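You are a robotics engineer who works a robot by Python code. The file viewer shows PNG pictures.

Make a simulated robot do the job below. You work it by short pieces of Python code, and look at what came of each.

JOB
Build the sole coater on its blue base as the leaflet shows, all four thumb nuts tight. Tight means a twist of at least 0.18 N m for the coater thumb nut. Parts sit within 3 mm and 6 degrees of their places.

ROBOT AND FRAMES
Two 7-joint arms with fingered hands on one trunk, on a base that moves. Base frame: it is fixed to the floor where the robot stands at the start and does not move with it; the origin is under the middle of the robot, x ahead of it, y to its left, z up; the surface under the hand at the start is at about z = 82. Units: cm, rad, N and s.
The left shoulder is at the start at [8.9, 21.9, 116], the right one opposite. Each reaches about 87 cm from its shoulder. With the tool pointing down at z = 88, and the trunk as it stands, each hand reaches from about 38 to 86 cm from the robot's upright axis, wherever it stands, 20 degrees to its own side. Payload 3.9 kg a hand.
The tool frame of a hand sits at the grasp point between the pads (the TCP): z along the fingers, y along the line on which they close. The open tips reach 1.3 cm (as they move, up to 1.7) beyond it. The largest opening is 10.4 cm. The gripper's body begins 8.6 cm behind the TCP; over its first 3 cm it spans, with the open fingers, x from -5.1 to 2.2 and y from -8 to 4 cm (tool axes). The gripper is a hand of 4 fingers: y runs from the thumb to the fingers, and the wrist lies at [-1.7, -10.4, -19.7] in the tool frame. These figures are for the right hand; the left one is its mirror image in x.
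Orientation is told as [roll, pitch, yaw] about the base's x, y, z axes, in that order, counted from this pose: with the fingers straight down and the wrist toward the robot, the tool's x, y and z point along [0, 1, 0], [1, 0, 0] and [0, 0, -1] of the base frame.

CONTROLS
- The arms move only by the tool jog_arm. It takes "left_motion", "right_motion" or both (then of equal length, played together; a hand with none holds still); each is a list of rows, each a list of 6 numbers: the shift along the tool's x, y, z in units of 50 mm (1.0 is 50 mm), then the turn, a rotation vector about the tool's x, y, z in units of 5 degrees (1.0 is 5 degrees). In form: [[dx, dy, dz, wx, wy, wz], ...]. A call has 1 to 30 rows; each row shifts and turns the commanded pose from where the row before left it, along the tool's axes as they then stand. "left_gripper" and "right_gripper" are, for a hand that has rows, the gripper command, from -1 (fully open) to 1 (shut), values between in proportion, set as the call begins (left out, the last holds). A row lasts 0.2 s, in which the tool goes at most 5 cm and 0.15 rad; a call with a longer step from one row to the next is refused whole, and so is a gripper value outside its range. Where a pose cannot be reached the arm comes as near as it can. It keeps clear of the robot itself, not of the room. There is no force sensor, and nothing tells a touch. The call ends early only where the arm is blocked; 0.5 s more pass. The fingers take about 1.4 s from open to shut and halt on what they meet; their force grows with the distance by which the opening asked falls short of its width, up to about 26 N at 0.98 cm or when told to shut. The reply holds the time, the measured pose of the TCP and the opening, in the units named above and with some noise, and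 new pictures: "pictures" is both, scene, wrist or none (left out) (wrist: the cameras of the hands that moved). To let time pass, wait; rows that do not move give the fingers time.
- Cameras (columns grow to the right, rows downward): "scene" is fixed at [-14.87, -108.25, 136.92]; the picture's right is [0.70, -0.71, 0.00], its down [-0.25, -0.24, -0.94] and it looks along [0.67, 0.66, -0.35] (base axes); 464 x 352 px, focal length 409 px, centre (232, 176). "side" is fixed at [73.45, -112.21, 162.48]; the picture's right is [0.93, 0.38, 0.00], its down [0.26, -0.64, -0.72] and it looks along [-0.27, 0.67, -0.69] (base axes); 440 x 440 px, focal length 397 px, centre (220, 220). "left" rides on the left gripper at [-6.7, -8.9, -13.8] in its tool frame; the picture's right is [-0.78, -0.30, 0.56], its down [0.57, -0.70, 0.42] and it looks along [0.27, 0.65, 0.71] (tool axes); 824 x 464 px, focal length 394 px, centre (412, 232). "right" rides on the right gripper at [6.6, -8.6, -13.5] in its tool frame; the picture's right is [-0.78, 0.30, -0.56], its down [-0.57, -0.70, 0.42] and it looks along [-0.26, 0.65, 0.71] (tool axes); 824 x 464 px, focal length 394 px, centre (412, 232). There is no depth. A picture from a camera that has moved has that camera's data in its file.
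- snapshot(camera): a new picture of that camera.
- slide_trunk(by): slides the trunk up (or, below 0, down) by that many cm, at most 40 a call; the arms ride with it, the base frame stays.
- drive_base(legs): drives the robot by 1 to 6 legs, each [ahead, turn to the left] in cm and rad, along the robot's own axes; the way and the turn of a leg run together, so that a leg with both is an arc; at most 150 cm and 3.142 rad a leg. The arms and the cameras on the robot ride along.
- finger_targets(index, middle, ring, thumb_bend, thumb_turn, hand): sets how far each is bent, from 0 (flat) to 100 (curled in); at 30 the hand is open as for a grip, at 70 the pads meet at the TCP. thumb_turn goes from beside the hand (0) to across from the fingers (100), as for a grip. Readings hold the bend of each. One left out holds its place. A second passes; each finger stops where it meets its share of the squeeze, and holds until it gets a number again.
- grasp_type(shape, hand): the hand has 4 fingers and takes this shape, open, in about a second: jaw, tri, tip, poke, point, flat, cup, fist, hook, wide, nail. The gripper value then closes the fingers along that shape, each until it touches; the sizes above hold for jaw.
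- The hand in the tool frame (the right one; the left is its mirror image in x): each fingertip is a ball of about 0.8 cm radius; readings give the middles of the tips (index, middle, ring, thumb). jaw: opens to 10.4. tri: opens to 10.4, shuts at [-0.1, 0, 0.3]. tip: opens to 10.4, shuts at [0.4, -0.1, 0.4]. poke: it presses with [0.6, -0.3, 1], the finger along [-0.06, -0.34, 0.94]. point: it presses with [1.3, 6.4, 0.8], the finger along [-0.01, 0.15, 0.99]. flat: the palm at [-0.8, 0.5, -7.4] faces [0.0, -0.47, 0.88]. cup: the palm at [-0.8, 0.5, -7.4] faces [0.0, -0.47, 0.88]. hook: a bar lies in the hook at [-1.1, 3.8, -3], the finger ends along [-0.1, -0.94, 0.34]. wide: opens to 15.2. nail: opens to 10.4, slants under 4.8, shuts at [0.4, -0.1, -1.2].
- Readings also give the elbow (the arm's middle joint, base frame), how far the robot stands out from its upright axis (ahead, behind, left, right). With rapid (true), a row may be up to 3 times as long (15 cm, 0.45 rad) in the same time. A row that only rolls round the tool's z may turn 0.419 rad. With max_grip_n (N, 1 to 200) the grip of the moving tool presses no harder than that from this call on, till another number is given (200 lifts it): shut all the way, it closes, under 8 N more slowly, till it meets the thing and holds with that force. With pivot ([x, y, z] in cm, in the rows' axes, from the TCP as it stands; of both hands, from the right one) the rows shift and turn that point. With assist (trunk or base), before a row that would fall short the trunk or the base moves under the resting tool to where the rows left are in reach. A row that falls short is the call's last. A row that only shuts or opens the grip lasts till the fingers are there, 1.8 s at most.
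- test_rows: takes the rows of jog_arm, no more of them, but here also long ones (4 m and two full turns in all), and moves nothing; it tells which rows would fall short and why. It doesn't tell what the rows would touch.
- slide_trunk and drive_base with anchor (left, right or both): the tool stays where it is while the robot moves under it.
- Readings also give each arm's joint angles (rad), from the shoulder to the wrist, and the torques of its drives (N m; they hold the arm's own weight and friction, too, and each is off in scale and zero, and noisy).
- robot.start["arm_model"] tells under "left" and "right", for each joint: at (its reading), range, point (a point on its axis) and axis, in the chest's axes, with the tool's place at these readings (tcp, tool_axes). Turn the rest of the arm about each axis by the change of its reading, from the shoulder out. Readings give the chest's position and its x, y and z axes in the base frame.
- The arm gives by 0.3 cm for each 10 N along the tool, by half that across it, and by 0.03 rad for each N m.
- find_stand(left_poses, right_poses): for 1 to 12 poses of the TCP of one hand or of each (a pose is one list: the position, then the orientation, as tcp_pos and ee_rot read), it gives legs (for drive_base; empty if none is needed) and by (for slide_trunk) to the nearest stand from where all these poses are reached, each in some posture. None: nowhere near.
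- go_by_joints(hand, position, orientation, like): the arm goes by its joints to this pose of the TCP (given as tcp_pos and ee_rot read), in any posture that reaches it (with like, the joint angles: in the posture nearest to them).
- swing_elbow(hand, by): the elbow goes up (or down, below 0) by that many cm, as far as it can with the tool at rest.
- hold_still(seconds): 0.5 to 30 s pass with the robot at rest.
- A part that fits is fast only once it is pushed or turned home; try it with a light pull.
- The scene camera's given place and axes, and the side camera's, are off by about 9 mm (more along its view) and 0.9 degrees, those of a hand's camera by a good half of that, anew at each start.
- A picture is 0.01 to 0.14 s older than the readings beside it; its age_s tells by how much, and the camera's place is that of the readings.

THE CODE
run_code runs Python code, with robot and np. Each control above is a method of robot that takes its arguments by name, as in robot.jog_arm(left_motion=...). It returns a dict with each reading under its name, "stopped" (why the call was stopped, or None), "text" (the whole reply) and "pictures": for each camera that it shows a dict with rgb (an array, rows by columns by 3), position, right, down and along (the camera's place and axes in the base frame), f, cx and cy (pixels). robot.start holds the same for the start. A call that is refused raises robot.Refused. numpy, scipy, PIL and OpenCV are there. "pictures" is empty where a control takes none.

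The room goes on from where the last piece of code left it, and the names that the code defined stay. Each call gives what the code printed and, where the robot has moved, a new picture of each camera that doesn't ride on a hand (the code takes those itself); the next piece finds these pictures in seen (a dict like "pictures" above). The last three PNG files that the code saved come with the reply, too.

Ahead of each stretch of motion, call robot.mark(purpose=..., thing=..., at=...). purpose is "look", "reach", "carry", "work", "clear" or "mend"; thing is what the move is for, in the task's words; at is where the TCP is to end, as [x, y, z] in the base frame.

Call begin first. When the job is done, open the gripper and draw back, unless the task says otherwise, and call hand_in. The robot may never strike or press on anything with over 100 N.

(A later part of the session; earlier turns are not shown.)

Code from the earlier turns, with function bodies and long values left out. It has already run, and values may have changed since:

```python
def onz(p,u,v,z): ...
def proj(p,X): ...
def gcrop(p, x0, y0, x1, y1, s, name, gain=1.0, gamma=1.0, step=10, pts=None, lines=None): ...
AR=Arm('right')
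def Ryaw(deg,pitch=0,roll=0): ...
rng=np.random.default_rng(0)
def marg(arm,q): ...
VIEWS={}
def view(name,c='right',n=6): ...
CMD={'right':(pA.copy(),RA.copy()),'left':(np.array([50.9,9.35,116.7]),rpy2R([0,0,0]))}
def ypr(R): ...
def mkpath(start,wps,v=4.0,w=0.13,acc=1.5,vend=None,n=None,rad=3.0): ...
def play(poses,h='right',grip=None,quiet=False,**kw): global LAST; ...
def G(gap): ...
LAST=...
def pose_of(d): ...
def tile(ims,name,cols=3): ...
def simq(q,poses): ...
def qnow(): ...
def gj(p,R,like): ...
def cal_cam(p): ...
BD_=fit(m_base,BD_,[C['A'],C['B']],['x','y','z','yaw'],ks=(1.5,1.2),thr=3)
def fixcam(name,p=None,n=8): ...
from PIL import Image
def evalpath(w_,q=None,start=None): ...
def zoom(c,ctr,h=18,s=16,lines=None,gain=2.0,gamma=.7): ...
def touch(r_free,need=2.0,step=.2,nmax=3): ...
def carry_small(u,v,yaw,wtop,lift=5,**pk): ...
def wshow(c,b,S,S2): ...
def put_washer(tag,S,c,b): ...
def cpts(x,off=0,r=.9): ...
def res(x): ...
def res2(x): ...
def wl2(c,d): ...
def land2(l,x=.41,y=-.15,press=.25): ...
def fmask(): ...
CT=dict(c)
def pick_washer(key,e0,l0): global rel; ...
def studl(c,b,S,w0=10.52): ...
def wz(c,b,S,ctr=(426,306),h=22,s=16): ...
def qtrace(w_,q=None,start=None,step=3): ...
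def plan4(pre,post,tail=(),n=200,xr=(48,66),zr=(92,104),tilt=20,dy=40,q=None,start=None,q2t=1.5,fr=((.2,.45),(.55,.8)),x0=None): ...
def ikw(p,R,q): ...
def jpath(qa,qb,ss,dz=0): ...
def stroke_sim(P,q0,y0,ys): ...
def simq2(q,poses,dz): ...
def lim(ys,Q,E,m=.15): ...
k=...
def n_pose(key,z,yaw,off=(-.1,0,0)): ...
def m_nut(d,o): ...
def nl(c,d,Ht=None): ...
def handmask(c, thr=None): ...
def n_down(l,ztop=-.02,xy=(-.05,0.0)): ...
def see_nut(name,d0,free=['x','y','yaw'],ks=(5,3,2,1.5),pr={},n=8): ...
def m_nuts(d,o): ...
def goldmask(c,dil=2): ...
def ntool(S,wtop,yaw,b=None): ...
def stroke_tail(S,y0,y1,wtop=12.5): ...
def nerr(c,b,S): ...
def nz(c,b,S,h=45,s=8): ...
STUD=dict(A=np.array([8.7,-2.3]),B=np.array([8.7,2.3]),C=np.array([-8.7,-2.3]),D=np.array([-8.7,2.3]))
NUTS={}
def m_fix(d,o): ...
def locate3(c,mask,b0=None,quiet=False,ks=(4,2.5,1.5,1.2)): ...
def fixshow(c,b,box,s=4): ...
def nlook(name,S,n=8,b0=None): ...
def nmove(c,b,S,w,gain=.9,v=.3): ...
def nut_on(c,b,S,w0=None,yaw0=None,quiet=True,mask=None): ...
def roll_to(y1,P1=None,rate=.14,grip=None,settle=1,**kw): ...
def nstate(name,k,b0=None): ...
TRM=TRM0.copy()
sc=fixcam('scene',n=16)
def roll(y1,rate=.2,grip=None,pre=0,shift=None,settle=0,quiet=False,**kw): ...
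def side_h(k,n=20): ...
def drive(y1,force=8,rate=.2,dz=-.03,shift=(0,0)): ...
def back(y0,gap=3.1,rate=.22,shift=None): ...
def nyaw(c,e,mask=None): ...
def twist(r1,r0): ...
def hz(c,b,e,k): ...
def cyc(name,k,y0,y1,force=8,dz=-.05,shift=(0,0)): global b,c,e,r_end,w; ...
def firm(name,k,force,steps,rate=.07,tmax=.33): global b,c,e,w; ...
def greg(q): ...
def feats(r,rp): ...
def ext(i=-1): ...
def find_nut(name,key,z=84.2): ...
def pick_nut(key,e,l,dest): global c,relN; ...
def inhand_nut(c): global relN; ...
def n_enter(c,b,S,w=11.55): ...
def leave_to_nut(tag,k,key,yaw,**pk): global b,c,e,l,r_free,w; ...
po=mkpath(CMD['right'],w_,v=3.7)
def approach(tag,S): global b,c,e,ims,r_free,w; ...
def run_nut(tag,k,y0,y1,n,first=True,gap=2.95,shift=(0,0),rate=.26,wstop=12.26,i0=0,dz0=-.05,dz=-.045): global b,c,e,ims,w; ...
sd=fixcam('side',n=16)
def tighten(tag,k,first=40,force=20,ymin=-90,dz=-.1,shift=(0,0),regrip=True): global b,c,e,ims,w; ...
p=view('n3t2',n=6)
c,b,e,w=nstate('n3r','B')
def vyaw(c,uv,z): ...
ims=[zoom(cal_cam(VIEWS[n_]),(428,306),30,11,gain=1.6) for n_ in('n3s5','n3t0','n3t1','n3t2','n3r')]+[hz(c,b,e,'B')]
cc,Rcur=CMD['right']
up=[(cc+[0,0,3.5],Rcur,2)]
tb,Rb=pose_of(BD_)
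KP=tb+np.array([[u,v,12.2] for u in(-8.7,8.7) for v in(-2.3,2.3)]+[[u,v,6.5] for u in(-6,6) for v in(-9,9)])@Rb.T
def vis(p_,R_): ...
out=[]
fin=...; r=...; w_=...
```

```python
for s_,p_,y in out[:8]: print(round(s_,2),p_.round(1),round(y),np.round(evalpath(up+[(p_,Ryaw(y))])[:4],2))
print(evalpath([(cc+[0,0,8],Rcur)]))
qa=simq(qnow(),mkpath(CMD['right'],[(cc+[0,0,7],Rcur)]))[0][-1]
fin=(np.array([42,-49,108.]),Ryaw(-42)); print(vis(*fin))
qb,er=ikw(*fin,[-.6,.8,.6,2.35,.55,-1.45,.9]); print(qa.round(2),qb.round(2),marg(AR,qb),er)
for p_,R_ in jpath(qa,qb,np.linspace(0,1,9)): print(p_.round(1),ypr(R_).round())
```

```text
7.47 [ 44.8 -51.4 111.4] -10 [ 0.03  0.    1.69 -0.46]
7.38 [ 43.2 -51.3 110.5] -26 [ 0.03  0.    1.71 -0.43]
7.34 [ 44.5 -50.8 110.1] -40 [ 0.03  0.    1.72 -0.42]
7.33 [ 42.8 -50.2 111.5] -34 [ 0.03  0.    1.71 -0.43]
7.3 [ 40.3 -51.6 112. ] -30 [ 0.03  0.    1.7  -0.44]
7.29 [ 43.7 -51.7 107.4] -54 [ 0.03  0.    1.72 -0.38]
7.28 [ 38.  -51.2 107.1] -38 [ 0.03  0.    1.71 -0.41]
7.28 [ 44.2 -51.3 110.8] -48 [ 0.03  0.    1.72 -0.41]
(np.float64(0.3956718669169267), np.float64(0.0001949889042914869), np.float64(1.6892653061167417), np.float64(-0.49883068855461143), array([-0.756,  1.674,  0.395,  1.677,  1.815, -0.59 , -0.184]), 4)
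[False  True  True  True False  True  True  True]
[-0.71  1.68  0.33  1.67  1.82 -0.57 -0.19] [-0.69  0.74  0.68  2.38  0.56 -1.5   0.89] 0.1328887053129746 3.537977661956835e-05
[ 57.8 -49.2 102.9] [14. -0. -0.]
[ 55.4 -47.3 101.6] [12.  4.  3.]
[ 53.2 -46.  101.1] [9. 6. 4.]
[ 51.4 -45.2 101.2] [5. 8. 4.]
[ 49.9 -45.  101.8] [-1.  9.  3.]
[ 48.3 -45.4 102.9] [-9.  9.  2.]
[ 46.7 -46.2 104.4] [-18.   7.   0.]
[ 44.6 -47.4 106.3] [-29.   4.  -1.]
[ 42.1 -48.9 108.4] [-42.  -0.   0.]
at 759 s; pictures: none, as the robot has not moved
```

```python
cc,Rcur=CMD['right']
robot.mark(purpose='clear',thing='thumb nut',at=[42,-49,108])
po=mkpath(CMD['right'],[(cc+[0,0,9.0],Rcur)],v=2.5,acc=1.0)
print([round(p[0][2]-cc[2],2) for p in po])
k=next(i for i,p in enumerate(po) if p[0][2]-cc[2]>=2.8)+1
play(po[:k],quiet=True)
play(po[k:],grip=-1,max_grip_n=200)
v1=view('fin_up')
Image.fromarray(v1['rgb'].astype(np.uint8)).save('fin_up.png')
print(LAST['text'])
```

```text
[np.float64(0.83), np.float64(2.43), np.float64(4.6), np.float64(6.75), np.float64(8.26), np.float64(9.0)]
t=761.2 right tcp [ 57.79 -49.37 104.66] ypr [14.1 -0.1  0.1] err [-0.05 -0.19 -0.2 ] rerr [ 0.07 -0.04  0.09] gap 9.45 stop None q [-0.75  1.64  0.44  1.69  1.78 -0.64 -0.18] ch 131.17
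time_s: 761.2
left_tcp_pos: [45.89, 44.27, 123.95]
left_ee_rot: [-0.003, -0.258, -1.131]
left_finger_gap: 10.38
left_shape: jaw
left_bend: [30.0, 30.0, 30.0, 30.0, 98.0]
left_fingertips: [[-1.21, 5.9, 0.3], [1.07, 5.9, 0.39], [3.49, 5.98, -0.06], [0.01, -5.98, 0.05]]
left_joint angles: [0.585, 1.175, 0.061, 1.588, 2.037, -1.674, -0.843]
left_joint torques: [12.52, 9.79, 11.65, 2.85, 0.5, 0.99, -0.16]
left_elbow: [10.44, 50.86, 124.82]
right_tcp_pos: [57.79, -49.37, 104.66]
right_ee_rot: [0.001, -0.001, 0.246]
right_finger_gap: 9.45
right_shape: tri
right_bend: [30.0, 30.0, 95.0, 35.0, 98.0]
right_fingertips: [[1.2, 5.88, 0.27], [-1.06, 5.99, 0.41], [-3.03, -0.75, -5.38], [0.04, -5.97, 0.14]]
right_joint angles: [-0.754, 1.637, 0.442, 1.688, 1.78, -0.637, -0.176]
right_joint torques: [7.31, 10.22, 10.27, -0.85, -0.47, 0.87, 0.01]
right_elbow: [14.47, -48.89, 134.17]
right joints allow a turn about the tool's z of: [0.175, -1.745]
trunk travel left (down, up): [-76.5, 17.5]
robot x, y, heading: [0.09, -0.2, 0.214]
stands out: [60.0, 24.2, 54.5, 66.4]
chest position: [0.1, -0.0, 131.17]
chest axes: [[0.9774, 0.2114, -0.0001], [-0.2114, 0.9774, -0.0001], [0.0001, 0.0001, 1.0]]
at 761 s; pictures: scene, side, fin_up.png
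```

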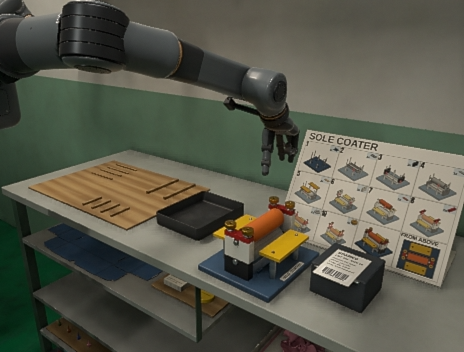

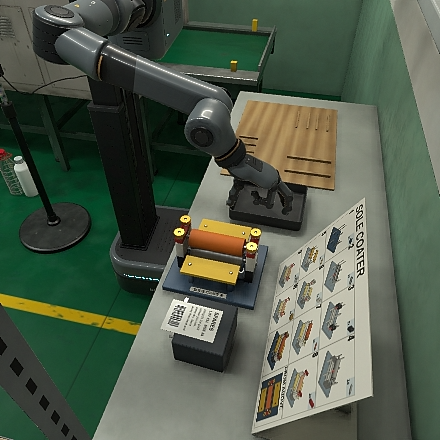

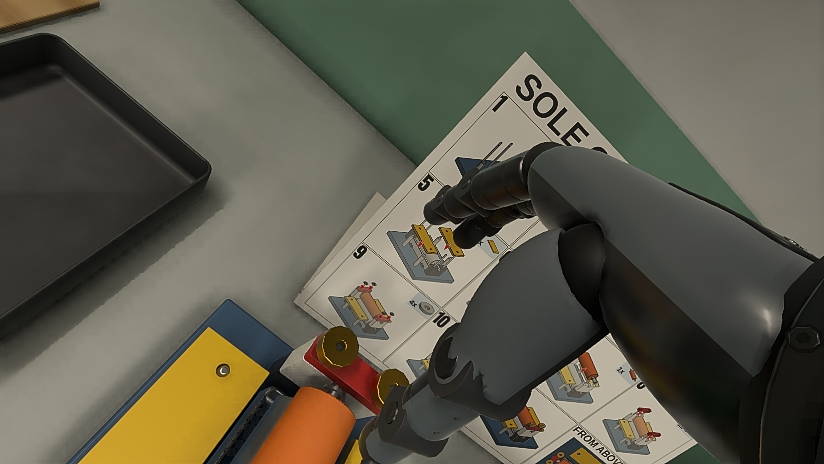

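```python
qa=np.array(LAST['right_joint angles'])
for (p,R) in jpath(qa,np.array(qb),np.linspace(0,1,11)):
    tips=[p+R@np.array(x) for x in ([1.2,5.9,1.1],[-1.1,6,1.2],[0,-6,.9])]
    print(p.round(1), np.round(R[:,2],2), 'lowest tip z',round(min(t[2] for t in tips),1),'max x',round(max(t[0] for t in tips),1))
```

```text
[ 57.9 -49.3 104.9] [ 0.  0. -1.] lowest tip z 103.7 max x 64.0
[ 55.8 -48.4 103.8] [-0.05  0.02 -1.  ] lowest tip z 102.3 max x 61.9
[ 54.  -47.6 103.2] [-0.09  0.04 -1.  ] lowest tip z 101.4 max x 60.0
[ 52.4 -47.1 102.8] [-0.12  0.04 -0.99] lowest tip z 100.9 max x 58.3
[ 50.9 -46.7 102.8] [-0.14  0.04 -0.99] lowest tip z 100.7 max x 56.7
[ 49.6 -46.6 103.1] [-0.15  0.04 -0.99] lowest tip z 101.0 max x 55.3
[ 48.3 -46.8 103.7] [-0.14  0.04 -0.99] lowest tip z 101.6 max x 54.1
[ 47.  -47.1 104.5] [-0.12  0.03 -0.99] lowest tip z 102.6 max x 52.8
[ 45.6 -47.6 105.6] [-0.09  0.02 -1.  ] lowest tip z 103.9 max x 51.3
[ 44.  -48.3 106.9] [-0.05  0.01 -1.  ] lowest tip z 105.5 max x 49.6
[ 42.1 -49.1 108.4] [ 0. -0. -1.] lowest tip z 107.2 max x 47.3
at 761 s; pictures: none, as the robot has not moved
```

```python
robot.mark(purpose='clear',thing='sole coater',at=[42,-49,108])
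gj(*fin,qb)
vf=view('final')
Image.fromarray(vf['rgb'].astype(np.uint8)).save('final_hand.png')
cs=fixcam('side'); cn=fixcam('scene')
a=gcrop(cs,150,195,290,335,6,None,step=0); b=gcrop(cn,185,180,335,320,6,None,step=0)
tile([a,b],'final_fix.png',cols=2)
```

```text
t=763.6 right tcp [ 41.95 -48.95 107.86] ypr [-42.1  -0.3   0.1] err [-0.05  0.05 -0.14] rerr [-0.11 -0.29 -0.11] gap 9.45 stop None q [-0.67  0.71  0.67  2.38  0.53 -1.5   0.87] ch 131.24
at 765 s; pictures: scene, side, final_hand.png, final_fix.png
```

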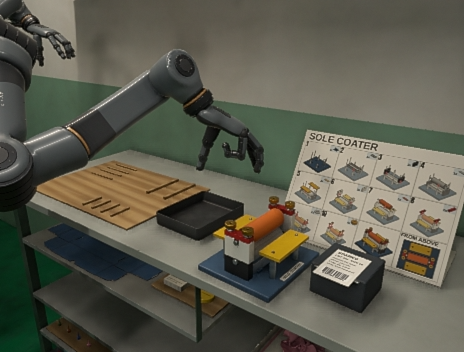

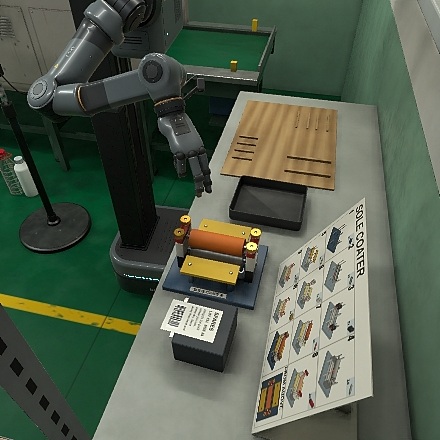

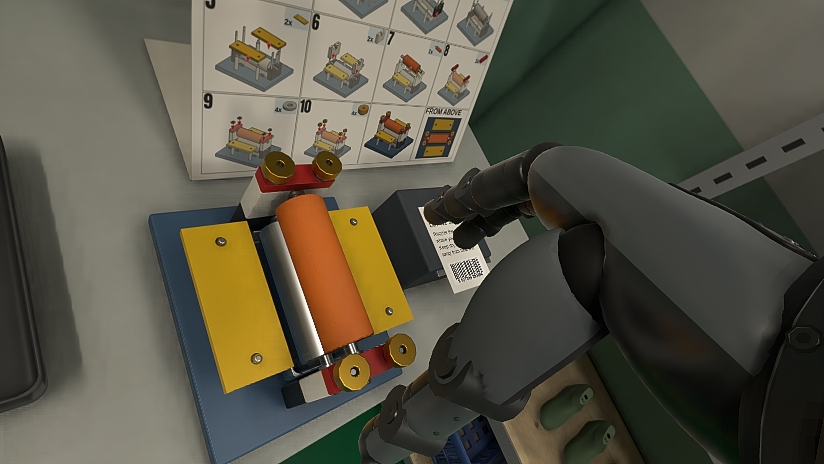

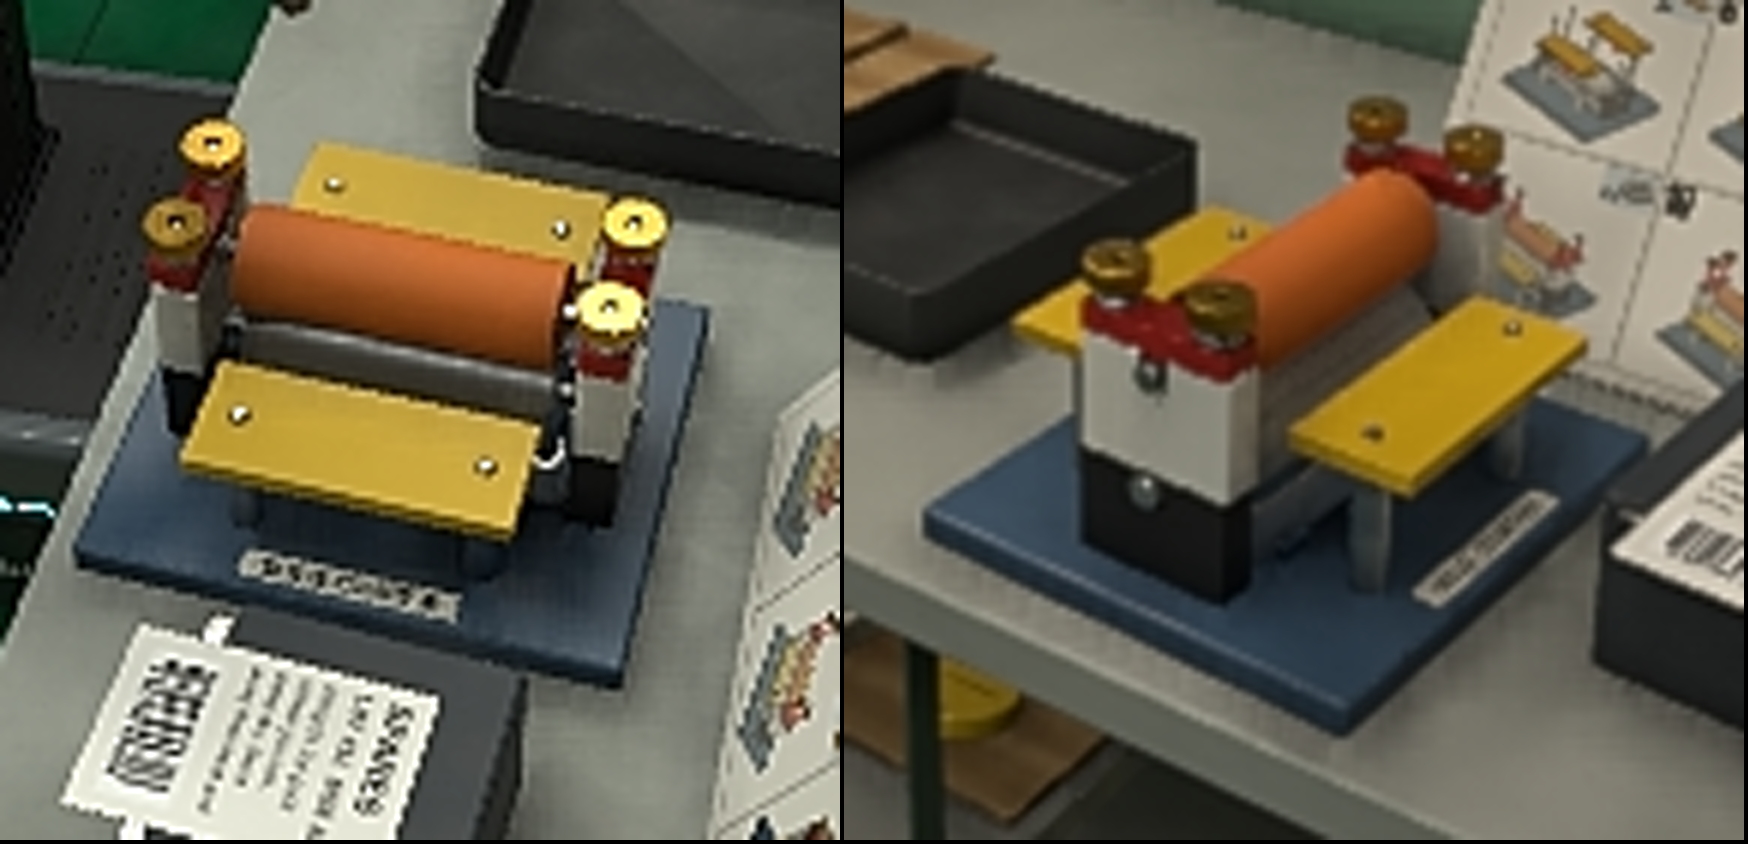

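```python
a=gcrop(vf,140,140,430,464,3,None,step=0,gain=1.2); b=gcrop(vf,290,90,470,175,5,None,step=0,gain=1.3)
tile([a,b],'final_zoom.png',cols=2)
print(STUD)
try:
    c=cal_cam(vf)
    bb=locate3(c,TRM)
    print(bb)
    for k,S in (STUD.items() if isinstance(STUD,dict) else enumerate(STUD)):
        e,w=nut_on(c,bb,S,w0=12.19); print(k,round(w,2),nyaw(c,e))
except Exception as ex:
    import traceback; traceback.print_exc()
```

```text
{'A': array([ 8.7, -2.3]), 'B': array([8.7, 2.3]), 'C': array([-8.7, -2.3]), 'D': array([-8.7,  2.3])}
x=49.48(0.01) y=-52.41(0.02) z=83.54(0.01) yaw=6.78(0.04) rx=-0.06(0.08) ry=0.11(0.04) n [145] rms 0.26
{'x': 49.4795633149103, 'y': -52.40825407909111, 'z': 83.54352125323722, 'yaw': 6.784933457912312, 'rx': -0.06270749556675713, 'ry': 0.10969003626600218}
nut top w 12.240 side 0.08 px yaw 2.5 in tool [ 7.57 15.28 12.19] [329.3 162.9]
A 12.24 (np.float64(27.5), np.float64(0.016))
nut top w 12.185 side 0.08 px yaw 18.0 in tool [10.6  11.81 12.24] [280.2 164.6]
B 12.19 (np.float64(29.4), np.float64(0.005))
nut top w 12.225 side 0.35 px yaw 18.4 in tool [-5.53  3.83 12.13] [403.1 349.6]
C 12.23 (np.float64(29.2), np.float64(0.014))
nut top w 12.150 side 0.07 px yaw 2.3 in tool [-2.51  0.37 12.2 ] [354.6 371.4]
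D 12.15 (np.float64(3.3), np.float64(0.01))
at 765 s; pictures: final_zoom.png
```

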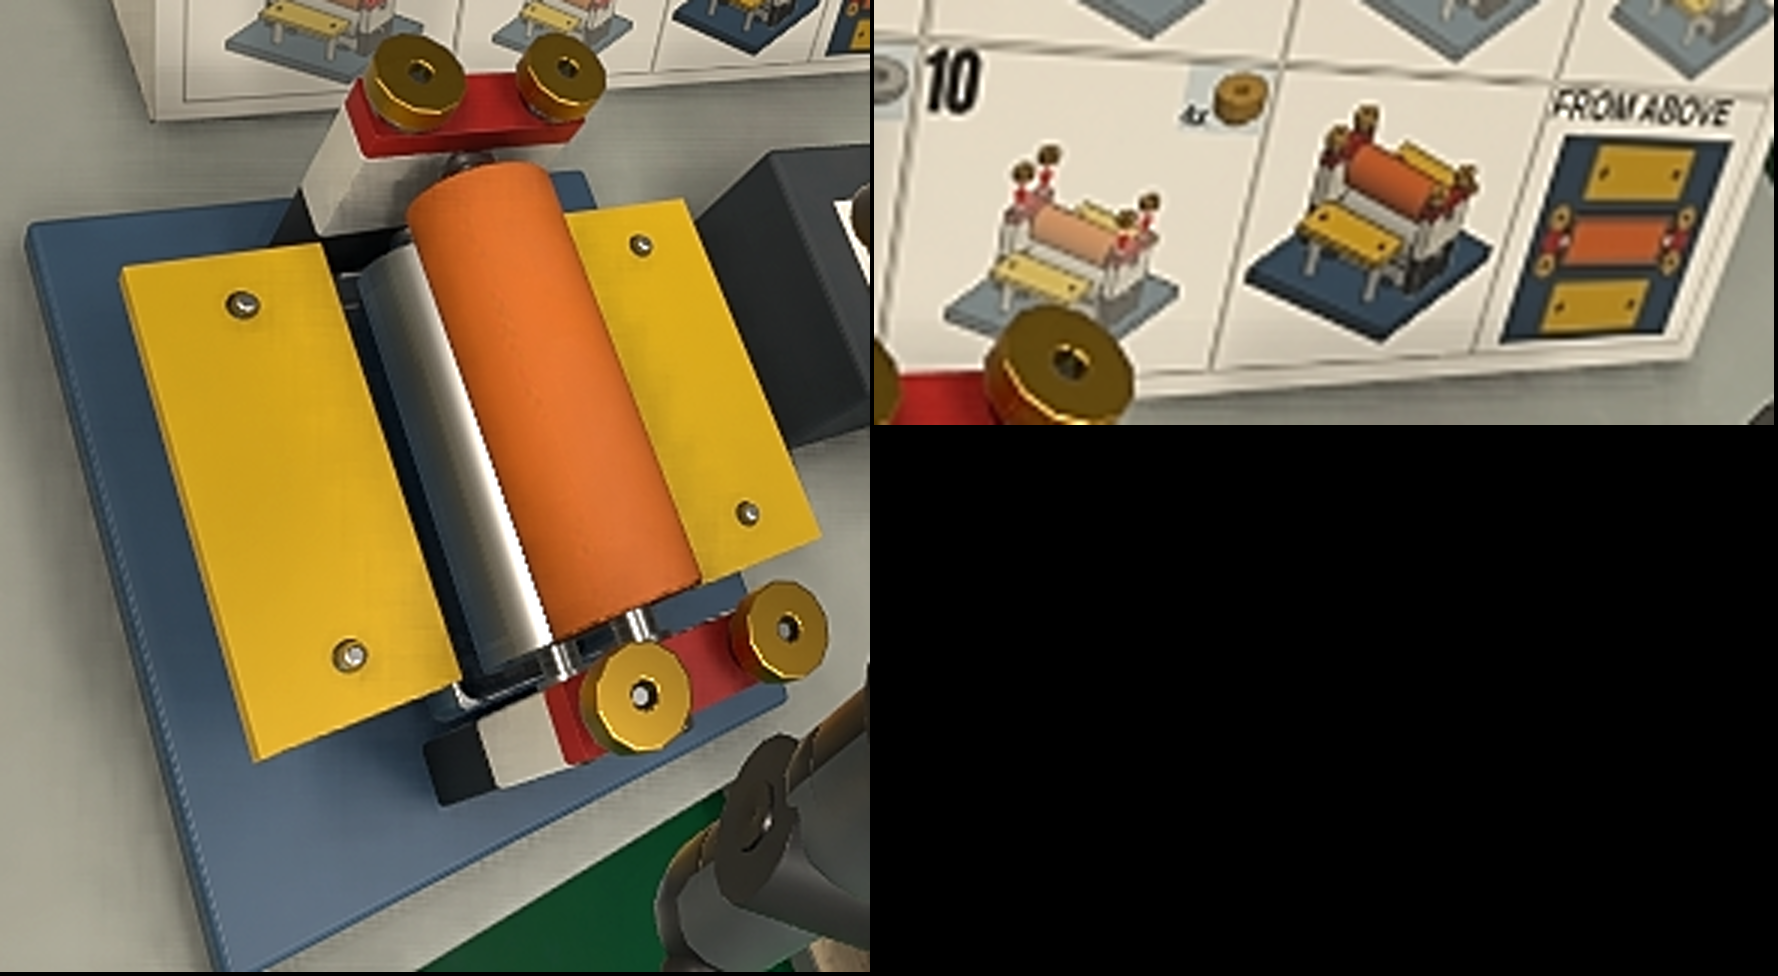

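```python
c1=cal_cam(v1)
for k in 'AB':
    try:
        b1=dict(bb)
        e,w=nut_on(c1,b1,STUD[k],w0=12.19); print(k,round(w,2),nyaw(c1,e))
    except Exception as ex: print(k,ex)
a=gcrop(v1,305,315,375,385,10,None,step=0,gain=1.5); b=gcrop(vf,250,135,360,205,10,None,step=0,gain=1.5)
tile([a,b],'nutB.png',cols=2)
```

```text
nut top w 12.340 side 2.66 px yaw 2.1 in tool [-4.2  -0.43  8.88] [394.6 388.9]
A 12.34 (np.float64(3.5), np.float64(0.016))
nut top w 12.245 side 2.29 px yaw 14.3 in tool [0.36 0.15 8.98] [341.1 345.9]
B 12.25 (np.float64(13.3), np.float64(0.012))
at 765 s; pictures: nutB.png
```

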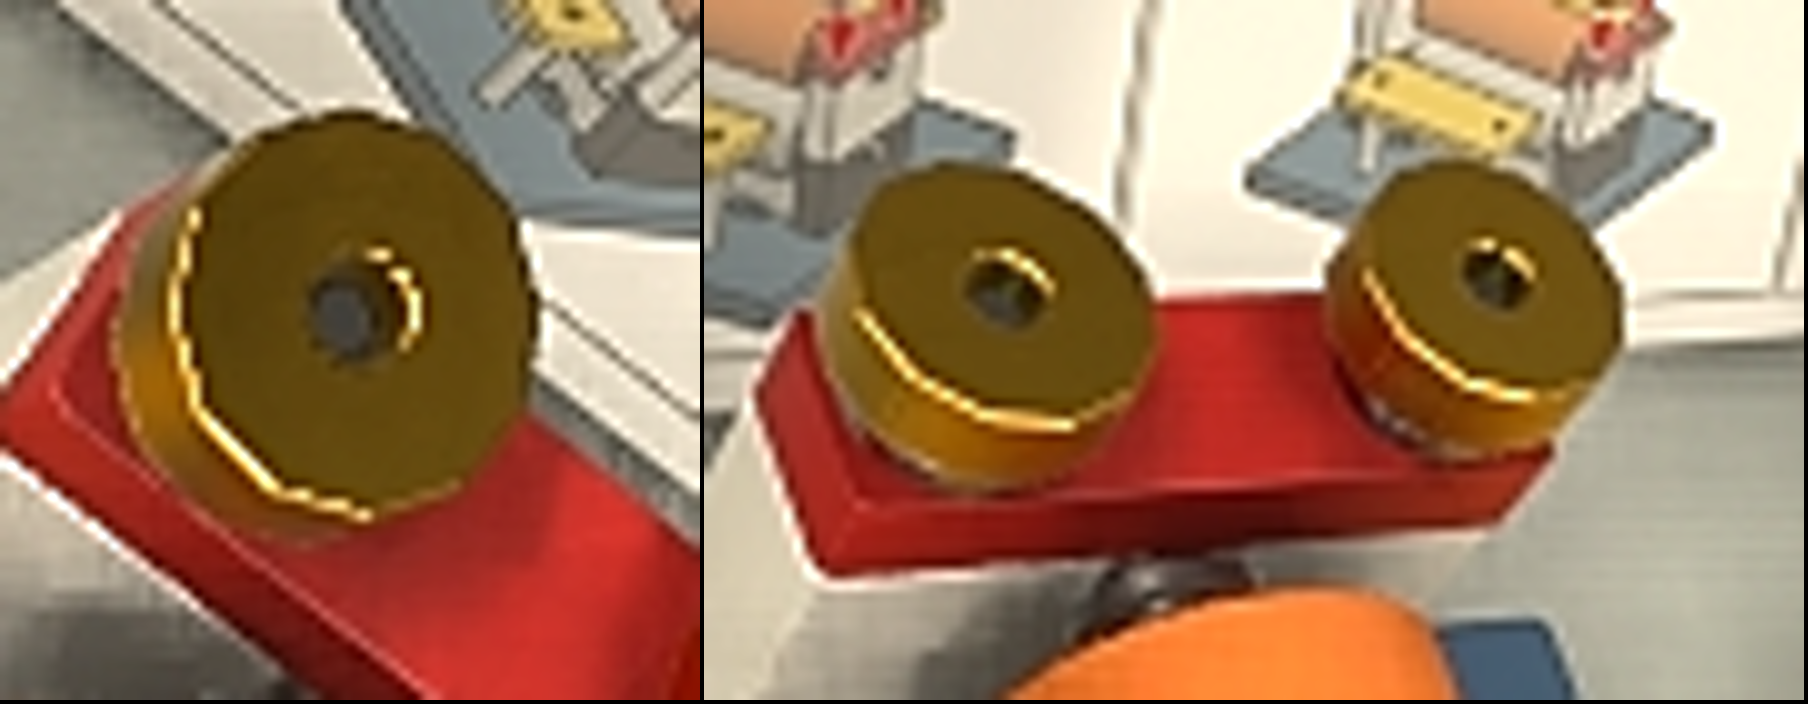

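Request:
hand_in()

```text
Handed in.
```

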